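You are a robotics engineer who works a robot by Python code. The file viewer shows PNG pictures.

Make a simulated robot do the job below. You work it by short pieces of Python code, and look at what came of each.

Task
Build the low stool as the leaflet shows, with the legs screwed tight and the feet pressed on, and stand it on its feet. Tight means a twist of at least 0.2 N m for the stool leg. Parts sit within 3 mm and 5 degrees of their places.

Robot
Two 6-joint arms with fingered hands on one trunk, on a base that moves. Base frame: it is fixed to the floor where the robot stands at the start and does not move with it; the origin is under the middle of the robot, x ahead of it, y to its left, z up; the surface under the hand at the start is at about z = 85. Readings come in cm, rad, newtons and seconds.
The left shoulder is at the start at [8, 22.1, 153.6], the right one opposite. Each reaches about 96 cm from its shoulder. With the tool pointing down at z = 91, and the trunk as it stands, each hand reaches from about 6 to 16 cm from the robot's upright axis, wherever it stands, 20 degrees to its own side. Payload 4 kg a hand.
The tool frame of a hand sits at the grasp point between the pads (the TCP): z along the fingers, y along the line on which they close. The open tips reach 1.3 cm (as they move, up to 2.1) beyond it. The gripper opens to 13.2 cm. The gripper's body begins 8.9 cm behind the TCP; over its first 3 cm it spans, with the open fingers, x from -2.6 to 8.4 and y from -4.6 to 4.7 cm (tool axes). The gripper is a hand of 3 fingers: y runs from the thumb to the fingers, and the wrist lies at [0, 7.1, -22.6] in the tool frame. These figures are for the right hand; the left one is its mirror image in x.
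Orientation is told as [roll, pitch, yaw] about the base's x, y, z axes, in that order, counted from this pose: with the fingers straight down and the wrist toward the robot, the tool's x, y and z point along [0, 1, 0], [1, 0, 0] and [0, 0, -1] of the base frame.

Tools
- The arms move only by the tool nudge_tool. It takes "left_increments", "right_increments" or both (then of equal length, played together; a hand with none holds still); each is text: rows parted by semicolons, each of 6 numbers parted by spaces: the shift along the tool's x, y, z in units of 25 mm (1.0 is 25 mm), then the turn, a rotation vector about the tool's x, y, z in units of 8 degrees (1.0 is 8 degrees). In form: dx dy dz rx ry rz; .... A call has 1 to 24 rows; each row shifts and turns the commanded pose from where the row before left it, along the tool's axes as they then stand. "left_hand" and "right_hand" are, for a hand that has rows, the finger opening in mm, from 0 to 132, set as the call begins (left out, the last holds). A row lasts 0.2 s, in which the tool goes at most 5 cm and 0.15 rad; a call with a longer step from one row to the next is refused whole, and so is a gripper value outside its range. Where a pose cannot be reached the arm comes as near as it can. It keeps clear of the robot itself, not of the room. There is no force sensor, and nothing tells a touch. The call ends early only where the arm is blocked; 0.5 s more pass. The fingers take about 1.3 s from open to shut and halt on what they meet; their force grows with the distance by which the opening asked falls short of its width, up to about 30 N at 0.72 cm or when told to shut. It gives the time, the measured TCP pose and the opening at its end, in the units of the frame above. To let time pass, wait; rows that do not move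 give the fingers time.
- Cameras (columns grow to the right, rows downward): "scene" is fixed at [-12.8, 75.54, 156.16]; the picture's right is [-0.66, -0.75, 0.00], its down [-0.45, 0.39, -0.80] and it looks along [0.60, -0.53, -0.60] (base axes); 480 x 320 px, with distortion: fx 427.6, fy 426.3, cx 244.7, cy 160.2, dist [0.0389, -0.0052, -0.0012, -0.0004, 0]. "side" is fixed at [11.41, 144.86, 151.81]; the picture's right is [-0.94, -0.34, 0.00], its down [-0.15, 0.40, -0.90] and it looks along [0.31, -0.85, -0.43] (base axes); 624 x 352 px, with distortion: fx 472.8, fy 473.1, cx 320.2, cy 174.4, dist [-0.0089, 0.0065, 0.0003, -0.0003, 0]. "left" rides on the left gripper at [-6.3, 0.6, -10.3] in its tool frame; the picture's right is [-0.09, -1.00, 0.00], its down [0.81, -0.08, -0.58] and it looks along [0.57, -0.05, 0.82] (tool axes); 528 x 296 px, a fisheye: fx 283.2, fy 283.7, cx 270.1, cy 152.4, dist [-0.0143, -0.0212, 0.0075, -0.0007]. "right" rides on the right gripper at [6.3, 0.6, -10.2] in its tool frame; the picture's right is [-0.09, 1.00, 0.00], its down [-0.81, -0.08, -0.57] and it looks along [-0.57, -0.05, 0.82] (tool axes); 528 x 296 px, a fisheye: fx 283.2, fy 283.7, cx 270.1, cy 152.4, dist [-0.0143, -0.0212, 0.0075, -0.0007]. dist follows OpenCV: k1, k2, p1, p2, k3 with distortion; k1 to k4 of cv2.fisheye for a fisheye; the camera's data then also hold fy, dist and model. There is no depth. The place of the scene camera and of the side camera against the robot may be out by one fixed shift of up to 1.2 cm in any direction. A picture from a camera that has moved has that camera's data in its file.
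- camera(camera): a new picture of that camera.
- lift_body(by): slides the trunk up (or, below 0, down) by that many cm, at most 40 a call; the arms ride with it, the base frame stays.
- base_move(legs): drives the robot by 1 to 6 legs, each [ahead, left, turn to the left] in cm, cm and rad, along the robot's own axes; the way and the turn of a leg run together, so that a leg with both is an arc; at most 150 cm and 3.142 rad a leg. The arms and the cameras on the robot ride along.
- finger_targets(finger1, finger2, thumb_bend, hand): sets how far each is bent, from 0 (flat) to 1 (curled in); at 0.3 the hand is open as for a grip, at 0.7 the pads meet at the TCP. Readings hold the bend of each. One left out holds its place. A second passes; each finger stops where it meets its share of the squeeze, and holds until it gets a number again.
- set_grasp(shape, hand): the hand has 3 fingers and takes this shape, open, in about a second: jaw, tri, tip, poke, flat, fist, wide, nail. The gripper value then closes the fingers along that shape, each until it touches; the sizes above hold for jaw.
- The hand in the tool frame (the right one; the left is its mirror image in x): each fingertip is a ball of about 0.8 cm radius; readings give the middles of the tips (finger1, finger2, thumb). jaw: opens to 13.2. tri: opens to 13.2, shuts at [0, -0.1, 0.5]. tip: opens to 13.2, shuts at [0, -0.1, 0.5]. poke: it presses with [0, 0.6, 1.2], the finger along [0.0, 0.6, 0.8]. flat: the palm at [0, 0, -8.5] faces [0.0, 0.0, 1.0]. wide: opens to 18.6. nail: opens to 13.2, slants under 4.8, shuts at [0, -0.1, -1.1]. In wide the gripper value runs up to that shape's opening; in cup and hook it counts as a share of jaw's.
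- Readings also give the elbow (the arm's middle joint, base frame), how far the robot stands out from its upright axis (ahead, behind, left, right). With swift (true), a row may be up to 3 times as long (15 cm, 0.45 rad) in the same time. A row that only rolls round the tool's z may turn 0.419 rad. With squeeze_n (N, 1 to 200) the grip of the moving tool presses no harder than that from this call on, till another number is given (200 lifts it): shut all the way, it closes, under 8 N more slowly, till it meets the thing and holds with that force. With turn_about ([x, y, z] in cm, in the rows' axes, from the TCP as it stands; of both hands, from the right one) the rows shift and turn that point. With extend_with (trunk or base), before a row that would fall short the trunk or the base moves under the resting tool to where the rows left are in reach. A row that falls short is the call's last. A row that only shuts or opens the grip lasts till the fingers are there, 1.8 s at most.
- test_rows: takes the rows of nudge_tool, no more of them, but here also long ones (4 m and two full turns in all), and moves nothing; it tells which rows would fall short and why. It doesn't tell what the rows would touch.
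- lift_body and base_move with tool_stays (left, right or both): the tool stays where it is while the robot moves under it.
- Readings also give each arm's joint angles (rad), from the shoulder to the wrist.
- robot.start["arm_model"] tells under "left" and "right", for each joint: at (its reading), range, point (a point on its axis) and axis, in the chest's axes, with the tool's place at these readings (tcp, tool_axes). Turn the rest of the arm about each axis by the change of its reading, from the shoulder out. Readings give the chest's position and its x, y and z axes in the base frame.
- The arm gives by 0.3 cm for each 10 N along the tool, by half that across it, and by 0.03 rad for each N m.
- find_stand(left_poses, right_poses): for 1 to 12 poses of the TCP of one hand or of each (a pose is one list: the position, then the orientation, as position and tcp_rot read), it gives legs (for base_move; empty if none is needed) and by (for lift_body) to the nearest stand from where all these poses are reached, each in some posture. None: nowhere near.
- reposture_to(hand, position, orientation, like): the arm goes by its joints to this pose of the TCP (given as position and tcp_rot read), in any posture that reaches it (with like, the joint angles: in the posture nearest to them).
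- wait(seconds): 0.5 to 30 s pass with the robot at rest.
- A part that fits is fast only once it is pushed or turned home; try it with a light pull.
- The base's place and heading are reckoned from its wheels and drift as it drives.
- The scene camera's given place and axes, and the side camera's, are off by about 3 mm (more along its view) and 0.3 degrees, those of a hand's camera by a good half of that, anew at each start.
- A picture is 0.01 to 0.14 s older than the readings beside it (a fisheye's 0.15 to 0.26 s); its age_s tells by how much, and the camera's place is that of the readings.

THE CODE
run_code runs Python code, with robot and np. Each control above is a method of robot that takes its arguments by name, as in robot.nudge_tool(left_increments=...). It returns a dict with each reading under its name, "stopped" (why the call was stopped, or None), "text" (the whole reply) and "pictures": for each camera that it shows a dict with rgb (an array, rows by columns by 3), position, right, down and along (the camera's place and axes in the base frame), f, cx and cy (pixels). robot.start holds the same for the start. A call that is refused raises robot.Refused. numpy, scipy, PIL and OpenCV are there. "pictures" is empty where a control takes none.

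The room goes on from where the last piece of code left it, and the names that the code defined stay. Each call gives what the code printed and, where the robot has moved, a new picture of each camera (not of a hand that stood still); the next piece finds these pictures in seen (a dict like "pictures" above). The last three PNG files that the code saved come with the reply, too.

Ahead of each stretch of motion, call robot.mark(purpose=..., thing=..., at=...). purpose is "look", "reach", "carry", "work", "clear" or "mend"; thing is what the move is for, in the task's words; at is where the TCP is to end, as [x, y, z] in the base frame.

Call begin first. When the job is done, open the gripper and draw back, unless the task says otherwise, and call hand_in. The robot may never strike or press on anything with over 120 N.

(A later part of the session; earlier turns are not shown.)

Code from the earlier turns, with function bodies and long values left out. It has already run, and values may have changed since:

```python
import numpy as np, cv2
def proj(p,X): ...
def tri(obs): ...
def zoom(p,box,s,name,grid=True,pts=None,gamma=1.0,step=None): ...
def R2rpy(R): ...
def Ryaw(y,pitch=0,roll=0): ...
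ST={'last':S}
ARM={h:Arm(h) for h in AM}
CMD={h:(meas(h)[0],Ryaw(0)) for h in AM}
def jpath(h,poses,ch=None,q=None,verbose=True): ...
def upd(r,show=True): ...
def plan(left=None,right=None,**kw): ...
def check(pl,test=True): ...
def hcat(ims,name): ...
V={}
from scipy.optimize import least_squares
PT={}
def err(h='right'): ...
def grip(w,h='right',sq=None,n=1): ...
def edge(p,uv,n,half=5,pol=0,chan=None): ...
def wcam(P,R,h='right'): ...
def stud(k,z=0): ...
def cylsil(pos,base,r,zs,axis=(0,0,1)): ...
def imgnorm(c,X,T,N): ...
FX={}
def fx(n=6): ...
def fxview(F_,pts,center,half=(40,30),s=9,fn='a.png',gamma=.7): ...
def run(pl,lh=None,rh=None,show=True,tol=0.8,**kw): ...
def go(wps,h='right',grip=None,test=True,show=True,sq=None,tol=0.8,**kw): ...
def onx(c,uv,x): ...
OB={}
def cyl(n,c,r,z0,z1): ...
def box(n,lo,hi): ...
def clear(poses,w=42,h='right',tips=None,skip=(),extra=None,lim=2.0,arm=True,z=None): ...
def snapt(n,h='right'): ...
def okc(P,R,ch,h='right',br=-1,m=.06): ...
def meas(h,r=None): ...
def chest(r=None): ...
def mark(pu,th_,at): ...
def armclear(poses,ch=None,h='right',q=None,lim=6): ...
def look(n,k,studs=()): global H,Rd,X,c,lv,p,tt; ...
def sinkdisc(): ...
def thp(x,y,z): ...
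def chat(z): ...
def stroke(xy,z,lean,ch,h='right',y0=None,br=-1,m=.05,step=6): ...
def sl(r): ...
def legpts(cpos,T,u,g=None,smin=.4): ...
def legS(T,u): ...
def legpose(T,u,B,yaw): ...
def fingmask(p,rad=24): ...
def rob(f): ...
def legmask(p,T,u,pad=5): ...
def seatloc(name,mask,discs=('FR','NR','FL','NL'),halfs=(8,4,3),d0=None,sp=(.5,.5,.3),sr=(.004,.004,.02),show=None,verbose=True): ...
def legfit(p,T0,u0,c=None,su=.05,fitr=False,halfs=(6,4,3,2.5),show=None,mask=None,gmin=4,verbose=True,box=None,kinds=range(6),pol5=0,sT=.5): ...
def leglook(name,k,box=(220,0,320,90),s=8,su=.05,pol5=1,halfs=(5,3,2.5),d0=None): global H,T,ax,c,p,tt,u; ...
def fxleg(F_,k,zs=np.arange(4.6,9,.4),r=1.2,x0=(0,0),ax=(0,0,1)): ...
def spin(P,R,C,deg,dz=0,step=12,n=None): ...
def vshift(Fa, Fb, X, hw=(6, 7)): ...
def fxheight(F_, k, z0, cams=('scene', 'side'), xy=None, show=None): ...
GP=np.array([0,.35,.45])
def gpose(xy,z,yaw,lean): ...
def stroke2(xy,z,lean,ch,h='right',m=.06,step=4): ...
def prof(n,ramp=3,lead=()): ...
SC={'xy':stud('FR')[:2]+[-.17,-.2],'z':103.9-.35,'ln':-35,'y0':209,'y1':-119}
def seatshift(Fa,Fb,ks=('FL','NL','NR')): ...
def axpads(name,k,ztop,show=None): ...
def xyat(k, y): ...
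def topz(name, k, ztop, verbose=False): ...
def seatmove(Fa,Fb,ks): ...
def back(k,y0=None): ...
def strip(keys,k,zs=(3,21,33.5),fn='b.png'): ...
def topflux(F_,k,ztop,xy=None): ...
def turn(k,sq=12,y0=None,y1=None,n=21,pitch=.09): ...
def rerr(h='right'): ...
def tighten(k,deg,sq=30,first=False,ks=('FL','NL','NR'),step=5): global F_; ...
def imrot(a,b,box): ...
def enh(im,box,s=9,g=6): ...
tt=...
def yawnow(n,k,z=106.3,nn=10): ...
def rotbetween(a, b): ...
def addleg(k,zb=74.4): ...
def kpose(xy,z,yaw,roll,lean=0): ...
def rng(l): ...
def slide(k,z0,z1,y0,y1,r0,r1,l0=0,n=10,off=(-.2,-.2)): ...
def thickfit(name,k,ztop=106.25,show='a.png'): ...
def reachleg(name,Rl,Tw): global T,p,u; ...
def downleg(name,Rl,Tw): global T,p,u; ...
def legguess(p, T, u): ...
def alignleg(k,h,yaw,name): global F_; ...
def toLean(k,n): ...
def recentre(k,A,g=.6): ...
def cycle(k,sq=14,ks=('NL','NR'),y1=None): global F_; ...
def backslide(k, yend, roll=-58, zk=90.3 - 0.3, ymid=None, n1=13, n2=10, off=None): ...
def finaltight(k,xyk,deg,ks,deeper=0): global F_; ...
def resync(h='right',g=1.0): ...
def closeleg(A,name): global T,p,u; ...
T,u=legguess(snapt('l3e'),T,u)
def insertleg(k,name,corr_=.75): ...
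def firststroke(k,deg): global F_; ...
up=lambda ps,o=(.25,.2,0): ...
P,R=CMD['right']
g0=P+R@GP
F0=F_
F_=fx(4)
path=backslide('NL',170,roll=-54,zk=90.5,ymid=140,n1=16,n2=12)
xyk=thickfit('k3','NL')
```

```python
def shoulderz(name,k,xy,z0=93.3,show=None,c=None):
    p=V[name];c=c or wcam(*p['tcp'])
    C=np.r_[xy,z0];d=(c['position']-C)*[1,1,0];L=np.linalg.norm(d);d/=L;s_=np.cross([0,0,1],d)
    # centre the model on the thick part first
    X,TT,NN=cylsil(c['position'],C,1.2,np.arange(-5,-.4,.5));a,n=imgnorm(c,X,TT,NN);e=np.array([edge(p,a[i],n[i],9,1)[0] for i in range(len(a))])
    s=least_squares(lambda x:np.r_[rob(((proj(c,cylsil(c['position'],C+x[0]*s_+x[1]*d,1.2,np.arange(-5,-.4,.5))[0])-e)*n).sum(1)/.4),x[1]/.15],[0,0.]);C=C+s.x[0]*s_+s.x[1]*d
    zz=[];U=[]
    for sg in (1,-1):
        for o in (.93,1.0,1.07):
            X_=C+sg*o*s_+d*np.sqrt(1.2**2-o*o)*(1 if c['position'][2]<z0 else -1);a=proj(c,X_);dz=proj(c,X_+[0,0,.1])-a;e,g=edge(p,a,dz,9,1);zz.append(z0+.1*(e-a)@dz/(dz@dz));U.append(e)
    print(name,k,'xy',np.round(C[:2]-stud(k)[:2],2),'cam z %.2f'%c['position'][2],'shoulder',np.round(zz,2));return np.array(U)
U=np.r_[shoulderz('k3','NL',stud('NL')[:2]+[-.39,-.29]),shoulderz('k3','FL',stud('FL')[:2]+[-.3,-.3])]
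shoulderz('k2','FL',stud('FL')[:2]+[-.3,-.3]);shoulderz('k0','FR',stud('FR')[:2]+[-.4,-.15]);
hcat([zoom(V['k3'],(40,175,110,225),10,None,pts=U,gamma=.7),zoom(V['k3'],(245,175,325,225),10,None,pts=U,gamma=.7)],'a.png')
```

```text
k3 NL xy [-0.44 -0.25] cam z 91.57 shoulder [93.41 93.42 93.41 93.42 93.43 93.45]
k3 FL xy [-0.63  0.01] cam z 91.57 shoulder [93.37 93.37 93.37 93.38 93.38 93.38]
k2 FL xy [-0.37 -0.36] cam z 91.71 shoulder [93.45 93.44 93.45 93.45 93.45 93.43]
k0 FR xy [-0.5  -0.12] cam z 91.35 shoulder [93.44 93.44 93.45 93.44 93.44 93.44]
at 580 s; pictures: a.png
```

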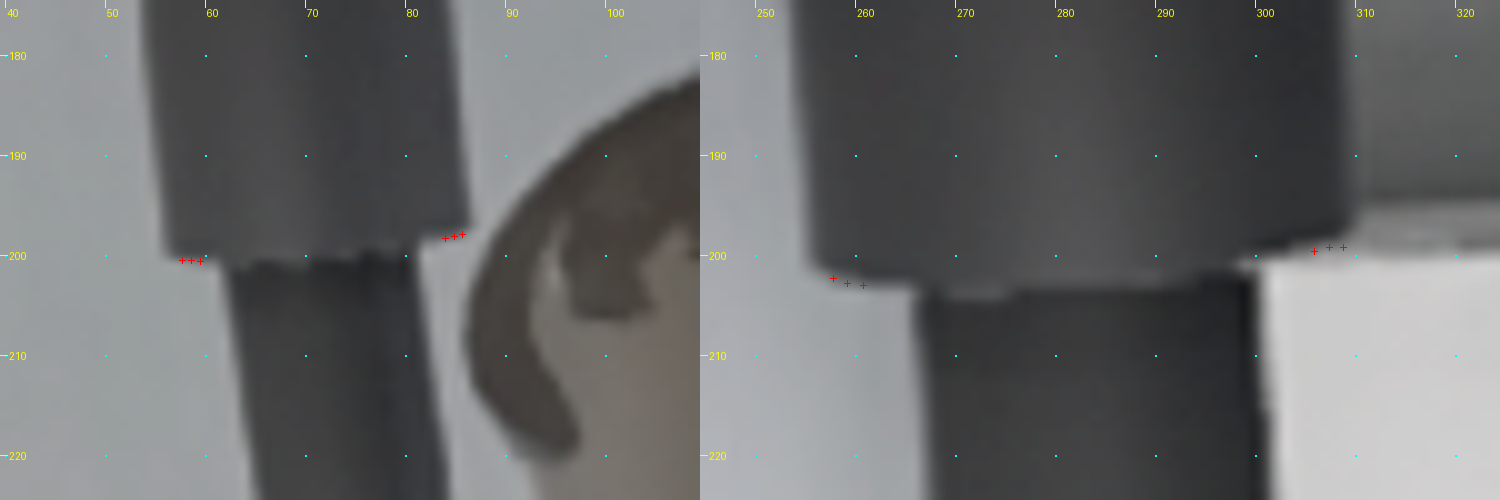

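```python
def finaltight(k,xyk,deg,ks,shift=(0,0,0)):
    global F_
    F0=fx(4);e0=rerr();P,R=CMD['right'];P=P+np.array(shift)
    mark('work','leg, tightened',P)
    run({'right':[(P,R)]},rh=0,squeeze_n=200,tol=1.5,show=False)
    run({'right':spin(P,R,np.r_[xyk,90],-deg,n=int(np.ceil(deg/3.5)))},tol=1.5)
    e1=rerr();p1=err();q1=np.array(ST['last']['right_joint angles']);print('lag',e1-e0,ST['last']['right_fingertips']);F_=fx(4);print(seatmove(F0,F_,ks).tolist())
    snapt('ta');mark('clear','leg',CMD['right'][0])
    grip(50,n=1);print('spring-back',rerr()-e1,err()-p1,np.array(ST['last']['right_joint angles'])-q1);snapt('tb');rotbetween('ta','tb')
finaltight('NL',xyk,28,('FL','FR'))
```

```text
right [46.124 33.208 90.56 ] [-53.572  -0.286 142.415] err [-0.22  -0.039 -0.205] [-0.163  0.489  0.416] w 2.11 chestz 157.85 t 583.6
lag [-0.14  0.14  0.56] [[1.16, 1.67, 0.38], [-1.24, 1.68, 0.52], [-0.05, -1.72, 0.26]]
[[-0.0, -0.01], [-0.01, -0.0], [-0.21, -0.18], [-0.0, 0.0]]
right [46.264 32.949 90.56 ] [-53.629  -0.401 141.9  ] err [-0.079 -0.299 -0.205] [-0.045  0.545 -0.099] w 4.92 chestz 157.83 t 585.0
tips [[1.22, 3.28, 0.52], [-1.25, 3.38, 0.53], [0.07, -3.42, 0.42]] bend [0.55, 0.54, 0.55]
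spring-back [ 0.11  0.05 -0.52] [ 0.141 -0.26   0.   ] [-0.002  0.     0.    -0.002  0.002 -0.007  0.005]
moved [-0.11 -0.04  0.06] turned [ 0.03  0.02 -0.88] n 152
at 585 s; pictures: scene, right, side
```

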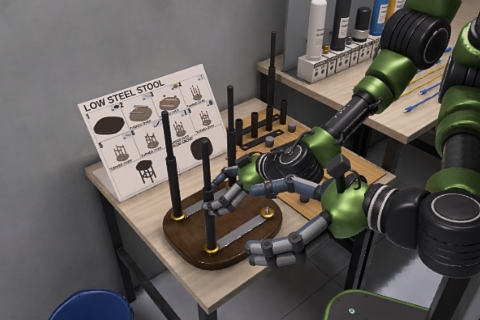

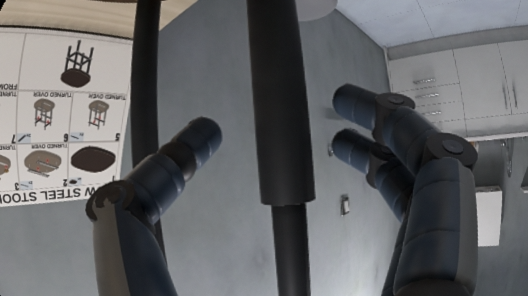

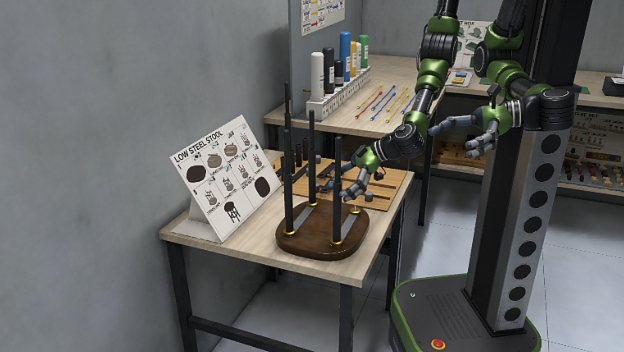

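```python
resync(g=.8)
P,R=CMD['right'];Rl=Ryaw(152)
Pl=np.r_[PT['leg4'][:2]+[-.15,.35],105.6]
wps=[(P-R[:,2]*7,R,2.),(np.array([45,18,104.]),Ryaw(142,0,-42),5),(np.array([60,-3,110.]),Ryaw(146,0,-20)),(Pl+[-8,4,3.5],Ryaw(151,0,-3)),(Pl,Rl)]
pl=plan(right=wps,v=4.5);print(len(pl['right']));check(pl);clear(pl['right'][1:],w=46,lim=7);armclear(pl['right'],lim=14)
clear([(Pl+[0,0,-7],Rl)],w=44,lim=9,skip=('leg4',));armclear([(Pl+[0,0,-7],Rl)],lim=14,q=jpath('right',pl['right'],verbose=False)[0][-1])
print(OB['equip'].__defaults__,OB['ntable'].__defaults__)
zoom(V['l3a'],(0,0,528,296),2,'a.png',grid=False);zoom(V['t4'],(200,100,528,296),3,'b.png',grid=False)
```

```text
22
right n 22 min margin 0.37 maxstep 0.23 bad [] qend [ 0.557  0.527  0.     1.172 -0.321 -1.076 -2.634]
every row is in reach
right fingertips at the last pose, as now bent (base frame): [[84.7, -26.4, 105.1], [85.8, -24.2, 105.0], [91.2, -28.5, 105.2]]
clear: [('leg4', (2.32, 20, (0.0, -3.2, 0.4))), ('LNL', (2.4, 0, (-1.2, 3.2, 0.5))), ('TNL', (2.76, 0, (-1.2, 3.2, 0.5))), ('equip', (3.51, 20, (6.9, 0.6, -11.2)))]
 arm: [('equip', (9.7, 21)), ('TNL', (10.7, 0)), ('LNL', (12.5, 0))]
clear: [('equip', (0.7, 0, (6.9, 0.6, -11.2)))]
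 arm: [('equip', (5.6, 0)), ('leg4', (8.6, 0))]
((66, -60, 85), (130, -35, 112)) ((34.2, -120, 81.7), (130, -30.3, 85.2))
at 585 s; pictures: scene, side, a.png, b.png
```

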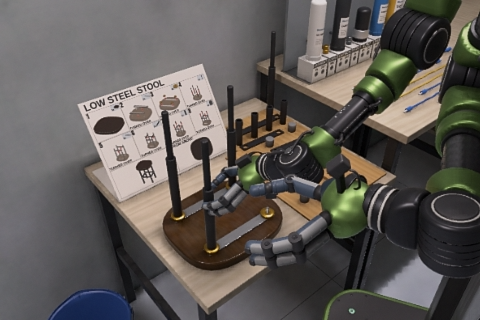

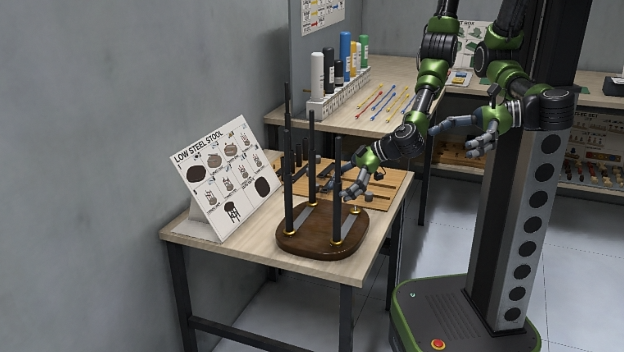

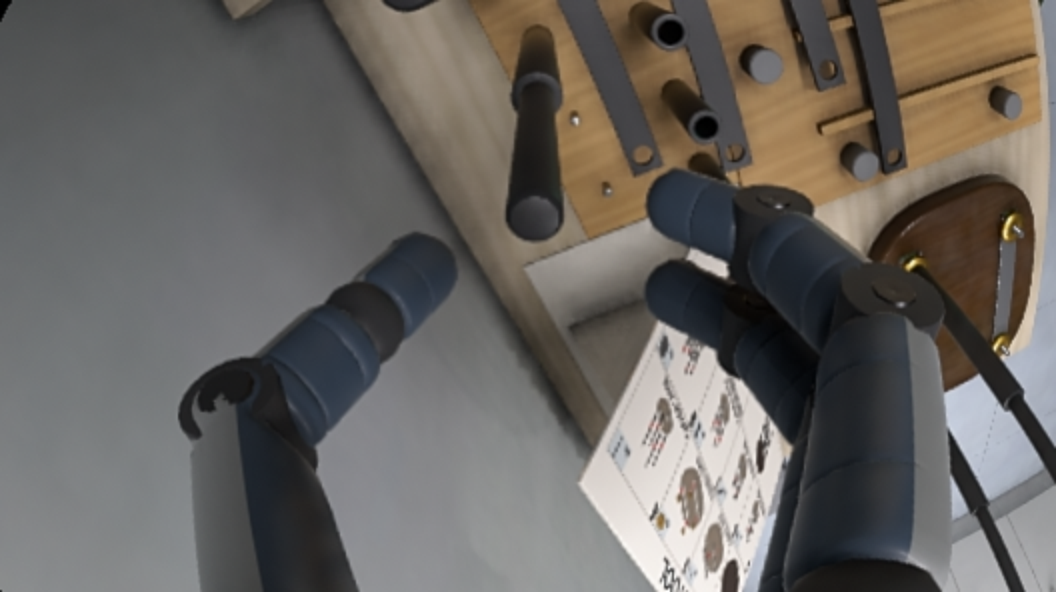

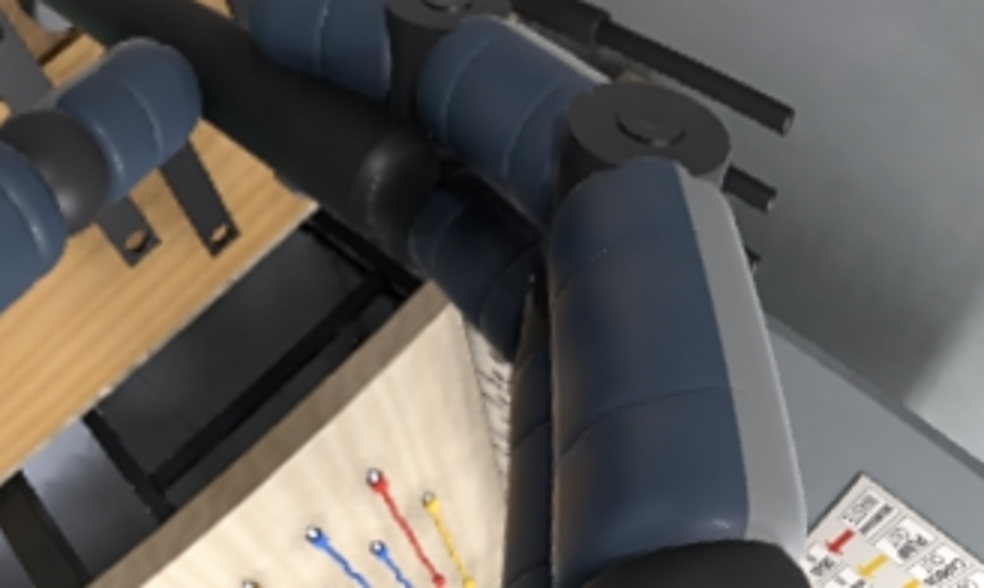

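```python
F_=fx(6)
hcat([zoom(F_['scene'],(255,0,385,100),6,None,gamma=.7),zoom(F_['side'],(270,0,400,135),6,None,gamma=.7)],'a.png')
```

```text
at 585 s; pictures: a.png
```

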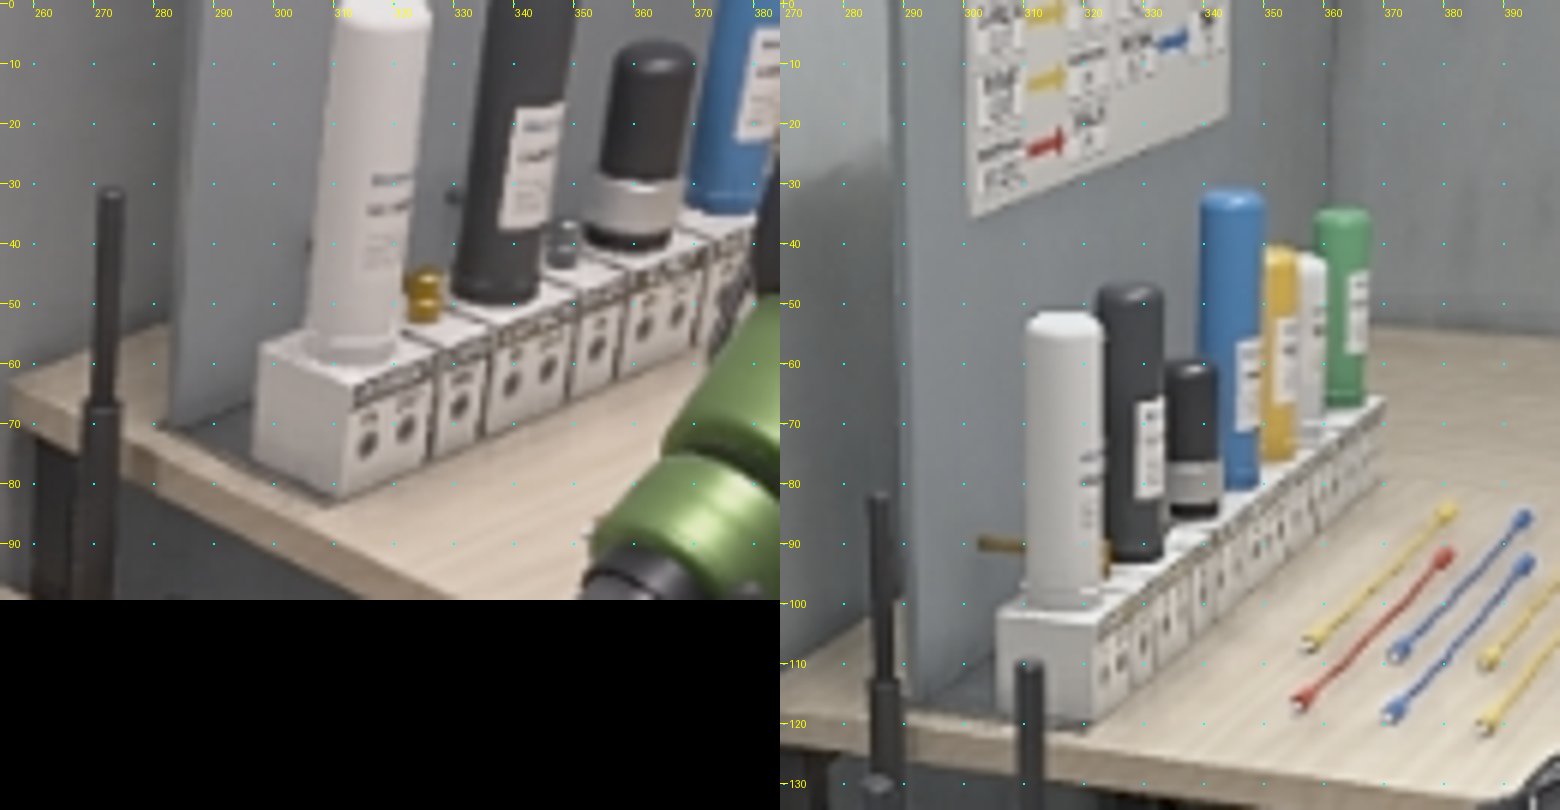

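```python
for nm,a,b in [('panel foot',(283.3,70.3),(292,116.5)),('tube top',(317.8,1),(317,52.5)),('box corner',(310.8,82),(321,120.3)),('box top back',(297.5,57),(305.5,101)),('leg4 top',(273,31),(286.3,82)),('table corner',(256,63),(263,115))]:
    print(nm,tri([(FX['scene'],a),(FX['side'],b)]))
for cam,pts in (('scene',[(283.3,70),(287.5,2),(282,50)]),('side',[(292,116),(289.5,2),(287.5,2)])):
    print(cam,[np.round(onx(FX[cam],u_,x_),1) for u_ in pts for x_ in (84,)])
```

```text
panel foot (array([ 89.405, -34.054,  85.475]), [array([0. , 0.1]), array([-0. , -0.1])])
tube top (array([ 78.914, -37.109, 112.686]), [array([-0.1, -0.5]), array([0.1, 0.4])])
box corner (array([ 76.51 , -35.078,  85.06 ]), [array([0.1, 0.4]), array([-0.1, -0.3])])
box top back (array([ 83.035, -34.156,  92.908]), [array([-0. , -0.2]), array([0.1, 0.1])])
leg4 top (array([ 88.237, -26.569, 102.546]), [array([0.1, 0.3]), array([-0.1, -0.2])])
table corner (array([101.917, -31.534,  85.218]), [array([-0.1, -0.6]), array([0.2, 0.5])])
scene [array([ 84. , -28.3,  89.3]), array([ 84. , -28.3, 112.8]), array([ 84. , -27. ,  97.1])]
side [array([ 84. , -21.8,  90.2]), array([ 84. , -22.2, 133.4]), array([ 84. , -20.4, 133.5])]
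at 585 s; pictures: none, as the robot has not moved
```

```python
OB.pop('equip');box('panel',(89.2,-110,85),(90.8,-33.9,150));cyl('tube',(78.9,-37.1),2.9,85,112.9);box('gear',(76.2,-100,85),(84,-34.1,93));box('gear2',(75.5,-100,85),(82.5,-42,116))
for y in (120,128,135,142,150):
    print(y,end=' ');clear([(Pl+[0,0,-7],Ryaw(y))],w=40,lim=6,skip=('leg4',));q=okc(Pl+[0,0,-7],Ryaw(y),chest());print(q if q is None else (ARM['right'].margin(q),q[3]))
Rl=Ryaw(136)
wps=[(P-R[:,2]*7,R,2.),(np.array([45,18,104.]),Ryaw(140,0,-42),5),(np.array([60,-3,110.]),Ryaw(138,0,-20)),(Pl+[-6,6,3.0],Ryaw(136,0,-3)),(Pl,Rl)]
pl=plan(right=wps,v=4.5);print(len(pl['right']));check(pl);clear(pl['right'][1:],w=42,lim=7);qs=armclear(pl['right'],lim=14);armclear([(Pl+[0,0,-7],Rl)],lim=14,q=qs[-1]);
```

```text
120 clear: [('panel', (1.77, 0, (0.0, -5.1, -4.5))), ('tube', (3.37, 0, (6.9, 0.6, -11.2)))]
(np.float64(0.6893571334784299), np.float64(0.7242671334784299))
128 clear: [('panel', (2.22, 0, (0.0, -5.1, -4.5))), ('tube', (2.79, 0, (6.9, 0.6, -11.2)))]
(np.float64(0.7606877698981376), np.float64(0.7955977698981376))
135 clear: [('tube', (2.46, 0, (6.9, 0.6, -11.2))), ('panel', (2.73, 0, (0.0, -5.1, -4.5)))]
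(np.float64(0.8110251250029417), np.float64(0.8459351250029417))
142 clear: [('tube', (2.31, 0, (6.9, 0.6, -11.2))), ('panel', (3.3, 0, (0.0, -5.1, -4.5)))]
(np.float64(0.6897727069015858), np.float64(0.8867726669544922))
150 clear: [('tube', (2.39, 0, (6.9, 0.6, -11.2))), ('panel', (3.16, 0, (5.6, 0.6, -11.1)))]
(np.float64(0.506045646429035), np.float64(0.9229700309250441))
22
right n 22 min margin 0.38 maxstep 0.23 bad [] qend [ 0.528  0.564  0.     1.111 -0.497 -1.176 -2.313]
every row is in reach
right fingertips at the last pose, as now bent (base frame): [[85.0, -25.4, 105.1], [86.6, -23.6, 105.0], [90.7, -29.3, 105.2]]
clear: [('leg4', (2.19, 20, (0.0, -3.0, 0.4))), ('LNL', (2.25, 0, (-1.2, 3.0, 0.5))), ('TNL', (2.61, 0, (-1.2, 3.0, 0.5))), ('panel', (2.79, 20, (0.0, -5.2, -4.6))), ('tube', (3.9, 20, (6.9, 0.6, -11.2)))]
 arm: [('panel', (4.8, 21)), ('tube', (10.4, 21)), ('TNL', (10.7, 0)), ('LNL', (12.5, 0))]
 arm: [('panel', (4.8, 0)), ('tube', (7.1, 0)), ('leg4', (8.6, 0)), ('gear2', (12.9, 0))]
at 585 s; pictures: scene, side
```

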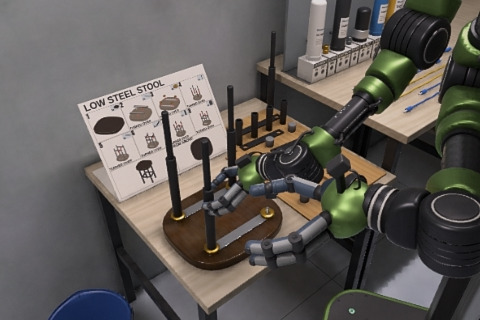

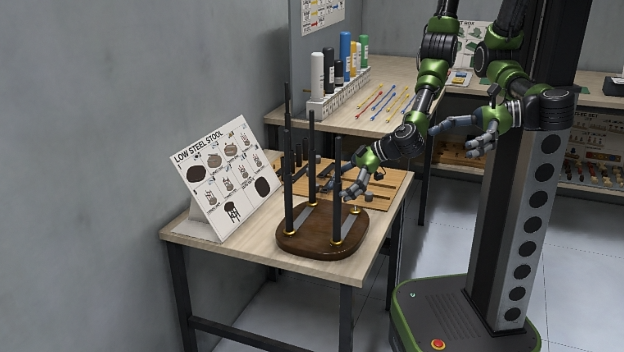

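```python
Rl=Ryaw(140)
wps=[(P-R[:,2]*7,R,2.),(np.array([45,18,104.]),Ryaw(141,0,-42),5),(np.array([60,-3,110.]),Ryaw(140,0,-20)),(Pl+[-6,6,3.0],Ryaw(140,0,-3)),(Pl,Rl)]
mark('reach','last leg',Pl+[0,0,-7])
go(wps,v=4.5,grip=41,v1=.6)
Tw=reachleg('l4',Rl,PT['leg4']+[-.2,.3,.08])
F_=fx(4);hcat([zoom(F_['scene'],(235,0,345,90),7,None,gamma=.7,grid=False),zoom(F_['side'],(240,0,350,110),6,None,gamma=.7,grid=False)],'b.png')
```

```text
right [ 87.951 -26.732 105.48 ] [ -0.229  -0.    140.124] err [-0.28  -0.246 -0.12 ] [ 0.176 -0.147  0.124] w 4.11 chestz 157.79 t 590.7
leg top [-0.2   0.2   2.89] axis [0.005 0.004 1.   ] bottom [-0.03  0.31 34.74] sd [0.04 0.   0.07] r 1.203 0.783 res [(46, -0.03), (30, -0.12), (11, 0.14), (9, 0.99), (9, 0.08), (9, 0.04)]
top [ 87.934 -26.442 102.594]
at 591 s; pictures: scene, right, side, a.png, b.png
```

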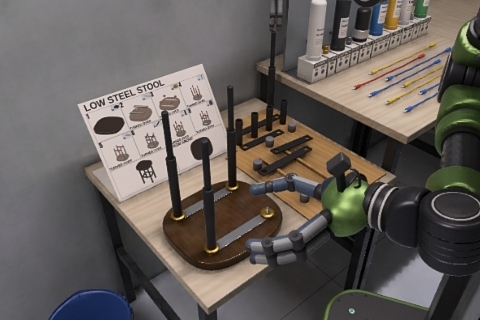

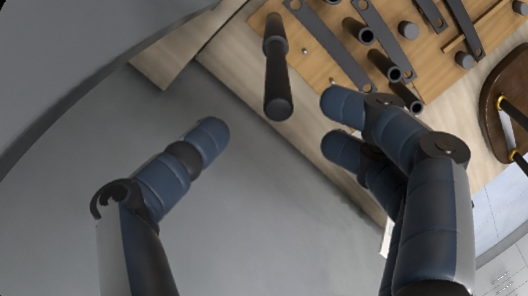

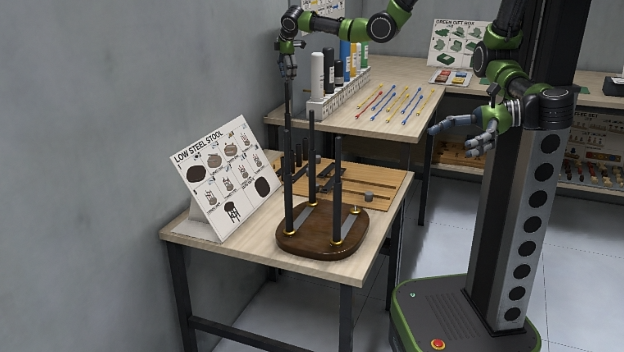

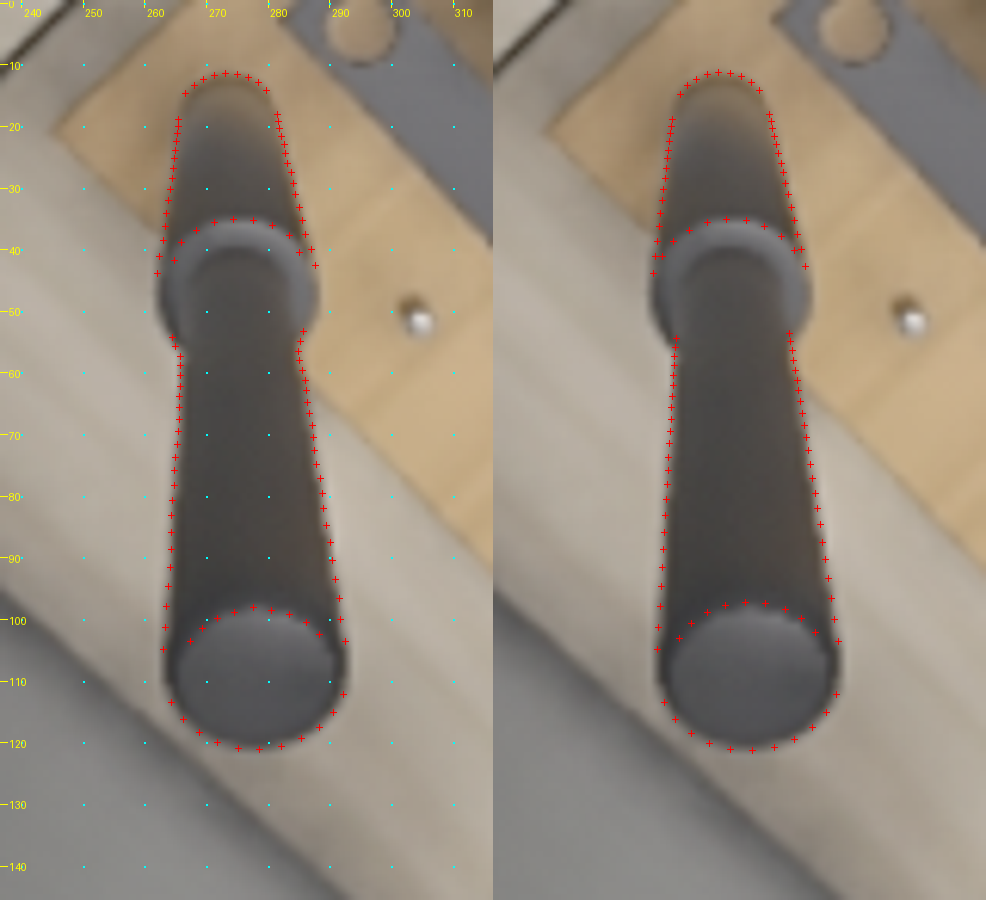

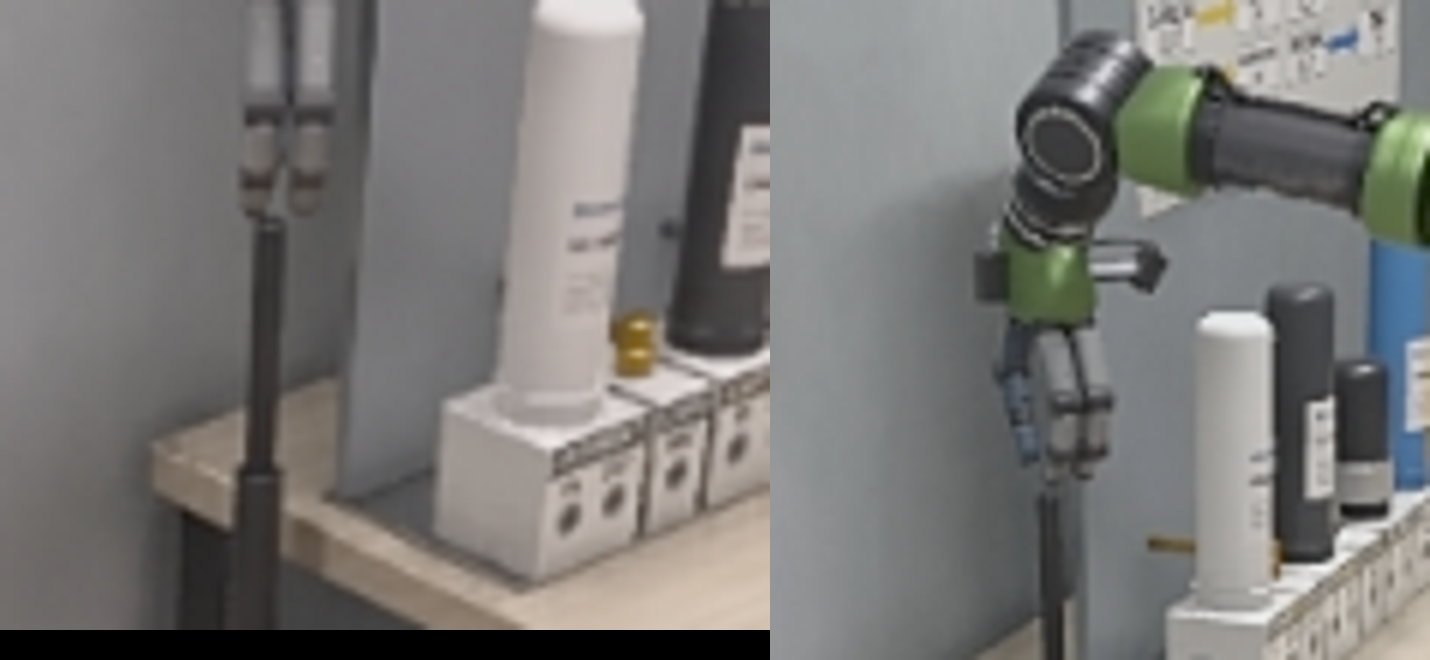

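```python
A=downleg('l4',Rl,Tw)
closeleg(A,'l4')
OB.pop('leg4',None)
P,R=CMD['right']
ue=np.array([0,-.062,1.]);ue/=np.linalg.norm(ue);Te=np.array([0,.55,.45])-ue*(.45-T[2])
Pa,Ra=legpose(Te,ue,stud('NR',3)+[-.3,-.2,1.5],222)
wps=[(P+[0,.3,4],R,1),(P+[-.5,2,13.5],R,3),(np.array([70,-14,P[2]+13.5]),Ryaw(165)),(np.array([52,3,109.5]),Ryaw(205,-2),7),(Pa+[1,-3,2.0],Ryaw(220,-3),2),(Pa,Ra)]
pl=plan(right=wps,v=3.3,acc=.4,v0=.7,v1=.25);check(pl);clear(pl['right'][2:],w=7,extra=legS(T,u),lim=5);armclear(pl['right'],lim=10);print(len(pl['right']),Pa)
```

```text
right [ 88.09  -26.292  98.74 ] [ -0.115  -0.115 139.723] err [-0.164  0.229  0.05 ] [ 0.302 -0.104 -0.179] w 4.11 chestz 157.79 t 592.1
leg top [ 0.06 -0.14 -3.84] axis [0.003 0.001 1.   ] bottom [ 0.16 -0.12 28.01] sd [0.03 0.   0.03] r 1.203 0.782 res [(46, -0.03), (30, -0.15), (11, 0.66), (9, 1.07), (9, -0.0), (9, 0.05)]
axis at pads [ 0.077 -0.141  0.45 ]
correction [ 0.261 -0.374  0.   ]
right [ 88.271 -26.821  98.73 ] [ -0.115  -0.115 139.723] err [-0.244  0.073  0.039] [ 0.302 -0.104 -0.179] w 4.11 chestz 157.79 t 592.8
right [ 88.271 -26.971  98.77 ] [ -0.115  -0.172 139.723] err [-0.243 -0.077  0.079] [ 0.339 -0.061 -0.179] w 0.58 chestz 157.77 t 595.4
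leg top [-0.06  0.43 -4.21] axis [ 0.003 -0.004  1.   ] bottom [ 0.05  0.31 27.64] sd [0.03 0.   0.03] r 1.204 0.782 res [(18, 0.04), (30, -0.19), (11, 0.5), (4, 0.93), (9, 0.07), (9, 0.03)]
axis at pads [-0.044  0.409  0.45 ] [[1.18, 1.04, 0.52], [-1.27, 0.98, 0.47], [-0.03, -0.98, 0.33]]
right n 28 min margin 0.18 maxstep 0.14 bad [] qend [-0.576 -0.032  0.     1.938 -0.217 -1.309 -2.793]
every row is in reach
right fingertips at the last pose, as now bent (base frame): [[47.0, 13.2, 104.5], [45.4, 15.0, 104.5], [47.7, 15.4, 104.5]]
clear: [('stNR', (1.66, 25, (0.0, 0.3, 26.9))), ('tube', (2.56, 0, (6.9, 0.6, -11.2))), ('ntable', (2.66, 0, (0.0, 0.3, 20.8))), ('discNR', (2.89, 25, (0.0, 0.3, 26.9))), ('panel', (3.22, 0, (0.0, -1.9, -11.5))), ('sl3', (4.05, 7, (0.0, 0.3, 26.9))), ('tray', (4.06, 0, (0.0, 0.3, 26.9))), ('b4', (4.11, 0, (0.0, 0.3, 26.9))), ('seat', (4.29, 25, (0.0, 0.3, 26.9))), ('table', (4.54, 0, (0.0, 0.3, 26.9))), ('sl4', (4.91, 5, (0.0, 0.3, 26.9)))]
 arm: [('panel', (4.4, 0)), ('tube', (7.2, 0))]
28 [ 46.796  14.962 104.954]
at 595 s; pictures: scene, right, side, a.png
```

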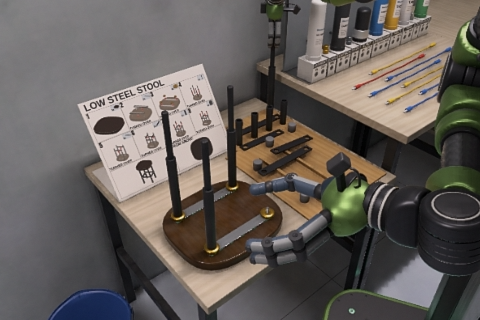

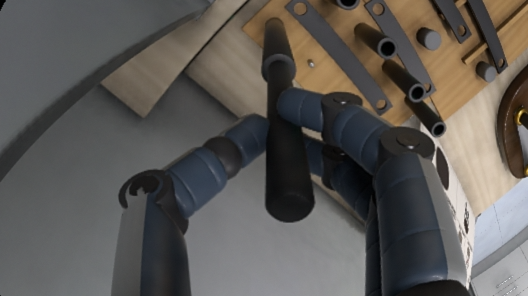

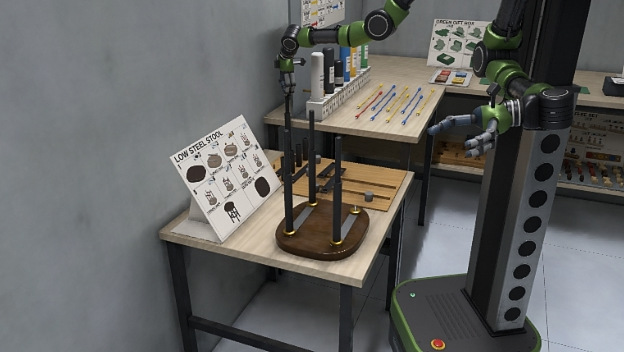

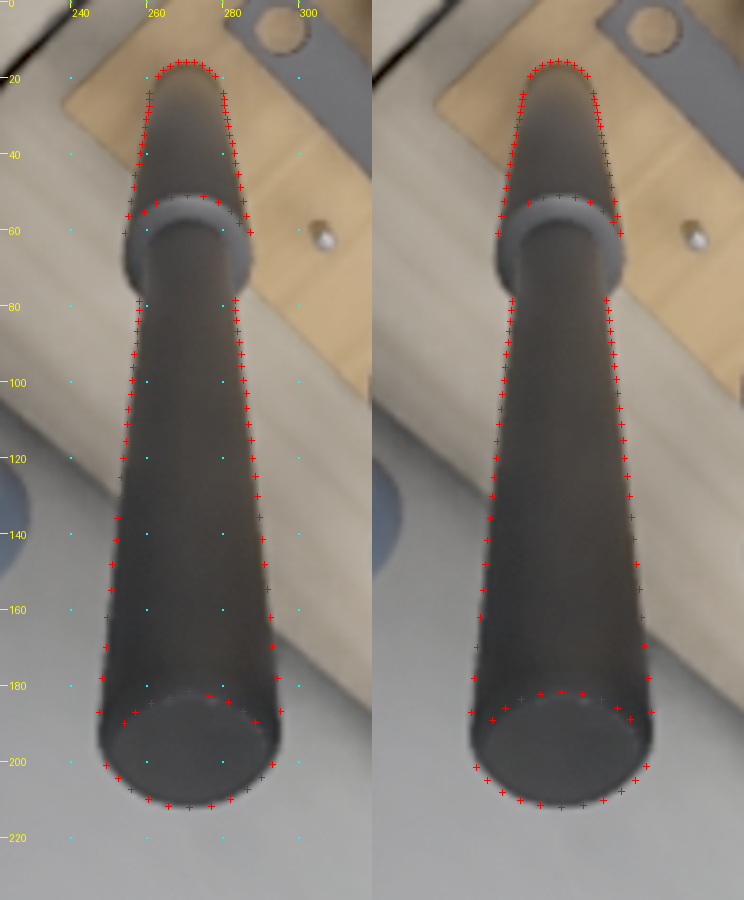

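```python
mark('carry','last leg',Pa-[0,0,2.3])
go(wps,v=3.3,acc=.4,v0=.7,v1=.25)
upd(robot.wait(seconds=1.0),False)
T,u=legguess(snapt('l4e'),T,u)
B=leglook('l4e','NR',pol5=0)
F_=fx(6);fxview(F_,[B,stud('NR',3)],stud('NR',4),half=(16,18),s=20,fn='b.png',gamma=.6)
```

```text
right [ 46.672  14.74  104.8  ] [   0.115   -3.38  -138.219] err [-0.123 -0.222 -0.154] [ 0.027 -0.201 -0.212] w 0.64 chestz 157.82 t 603.0
leg top [-0.12  0.91 -4.15] axis [ 0.005 -0.096  0.995] bottom [ 0.04 -2.15 27.55] sd [0.04 0.01 0.04] r 1.202 0.783 res [(17, -0.05), (30, -0.36), (11, 0.58), (8, 1.13), (9, 0.03), (9, 0.19)]
loc l4e n 73 0 med 0.11 d [0.45 0.23 0.06] [-0.09 -0.32  0.36] tool [ 47.02  14.98 104.91] [   0.2   -3.2 -137.9]
bottom-stud [0.89 0.5  1.44] top-stud xy [-0.24 -0.15] tilt deg [2.03 1.17]
at 604 s; pictures: scene, right, side, a.png, b.png
```

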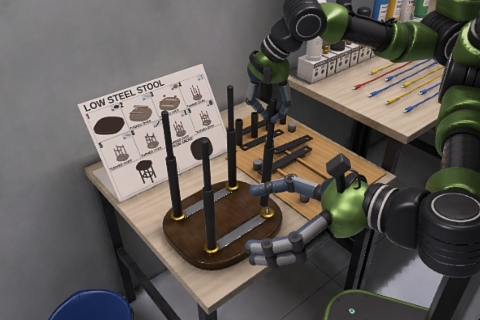

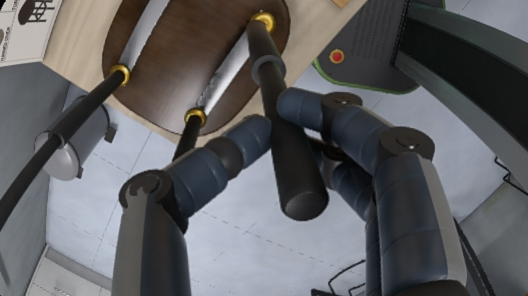

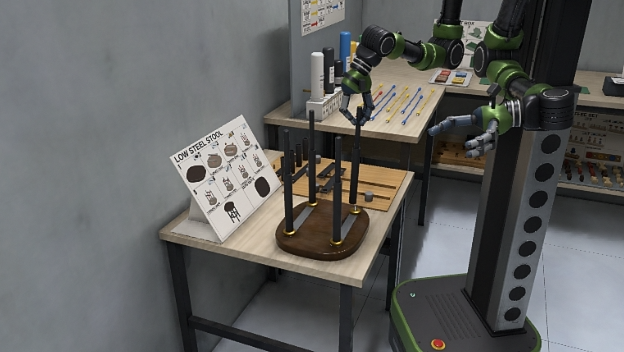

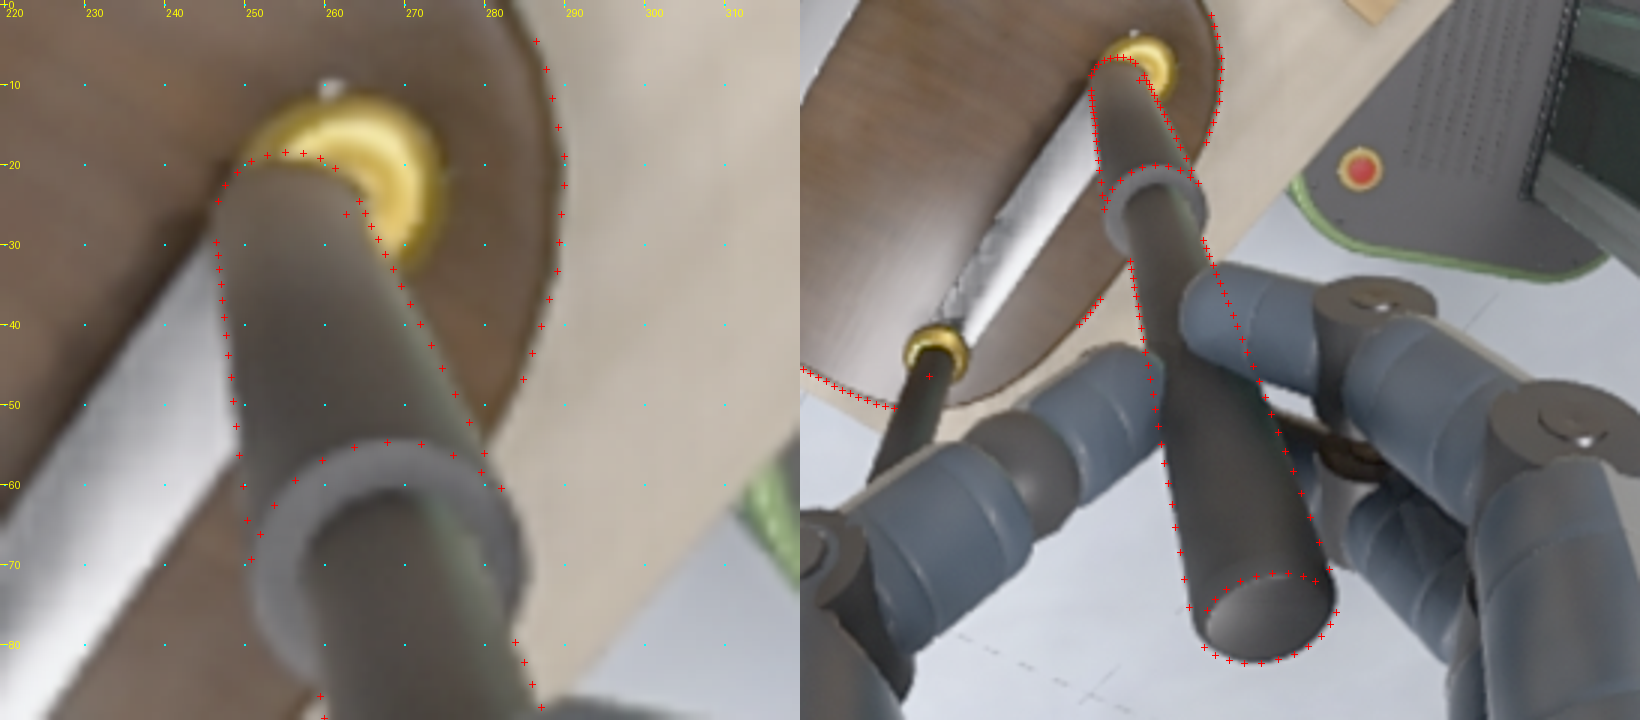

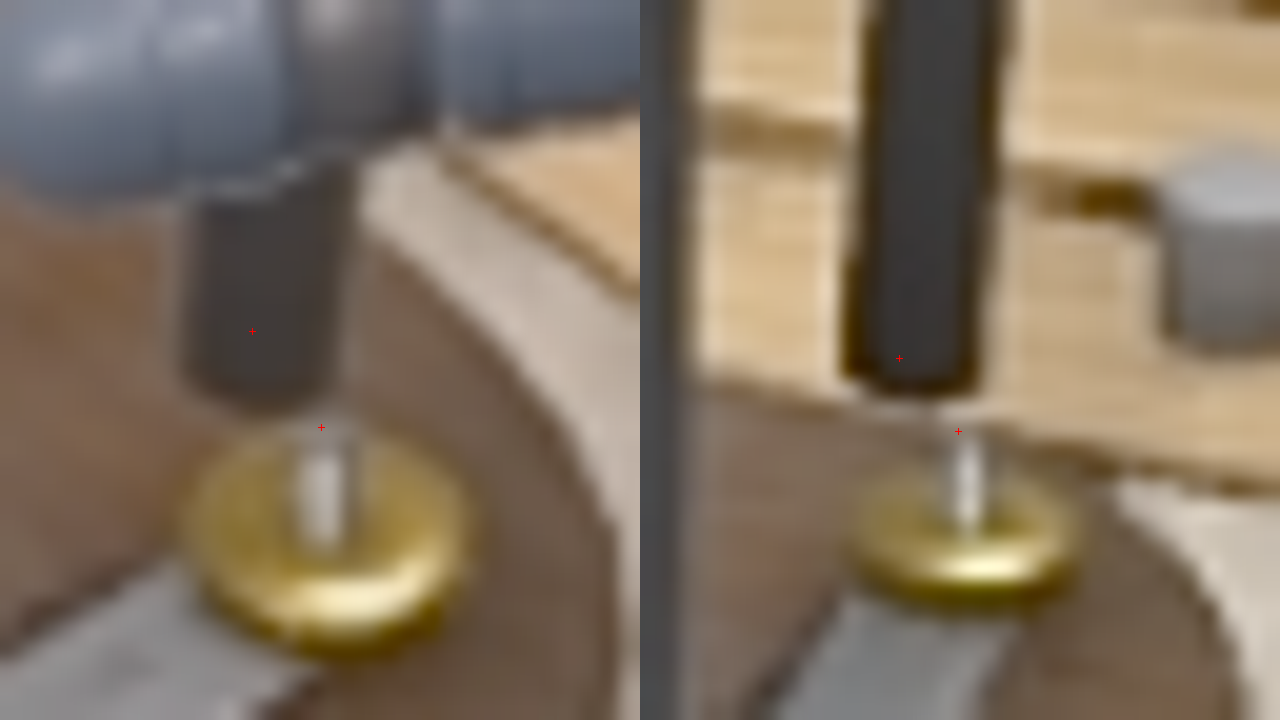

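```python
import inspect
print(T,u,tt)
print(CMD['right'])
print(meas('right'))
print(SC)
```

```text
[-0.116  0.912 -4.153] [ 0.005 -0.096  0.995] (array([ 47.021,  14.981, 104.912]), array([[ 0.671, -0.74 , -0.039],
       [-0.741, -0.67 , -0.04 ],
       [ 0.004,  0.056, -0.998]]))
(array([ 46.796,  14.962, 104.954]), array([[ 0.669, -0.742, -0.046],
       [-0.743, -0.668, -0.041],
       [ 0.   ,  0.062, -0.998]]))
(array([ 46.662,  14.73 , 104.8  ]), array([[ 0.666, -0.744, -0.043],
       [-0.746, -0.665, -0.041],
       [ 0.002,  0.059, -0.998]]))
{'xy': array([61.497, 14.524]), 'z': np.float64(102.51905205363198), 'ln': -28.5, 'y0': np.float64(235.7924724487175), 'y1': -98, 'off': array([-0.311, -0.126]), 'amp': array([0., 0.]), 'top': np.float64(106.2214014636905), 'n': 5, 'deg': np.float64(2120.7924724487175), 'y': -97}
at 604 s; pictures: none, as the robot has not moved
```

```python
r=alignleg('NR',.5,222,'l4f')
print(r)
```

```text
right [ 46.801  15.07  103.9  ] [  -0.286   -5.558 -138.162] err [-0.082  0.043 -0.12 ] [ 0.031 -0.346 -0.02 ] w 0.64 chestz 157.82 t 605.6
leg top [-0.11  0.94 -4.17] axis [ 0.007 -0.103  0.995] bottom [ 0.12 -2.32 27.51] sd [0.03 0.01 0.03] r 1.204 0.781 res [(17, -0.02), (30, -0.48), (11, 0.57), (8, 1.16), (9, -0.01), (9, 0.05)]
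loc l4f n 75 0 med 0.09 d [ 0.27  0.22 -0.05] [-0.12 -0.23  0.47] tool [ 47.2   15.24 104.09] [   0.    -5.4 -137.7]
bottom-stud [0.44 0.19 0.64] top-stud xy [0.05 0.18] tilt deg [0.7  0.02]
fixed cams: leg axis - stud [0.16 0.19] dr -0.04 n 40
None
at 606 s; pictures: scene, right, side, a.png, b.png
```

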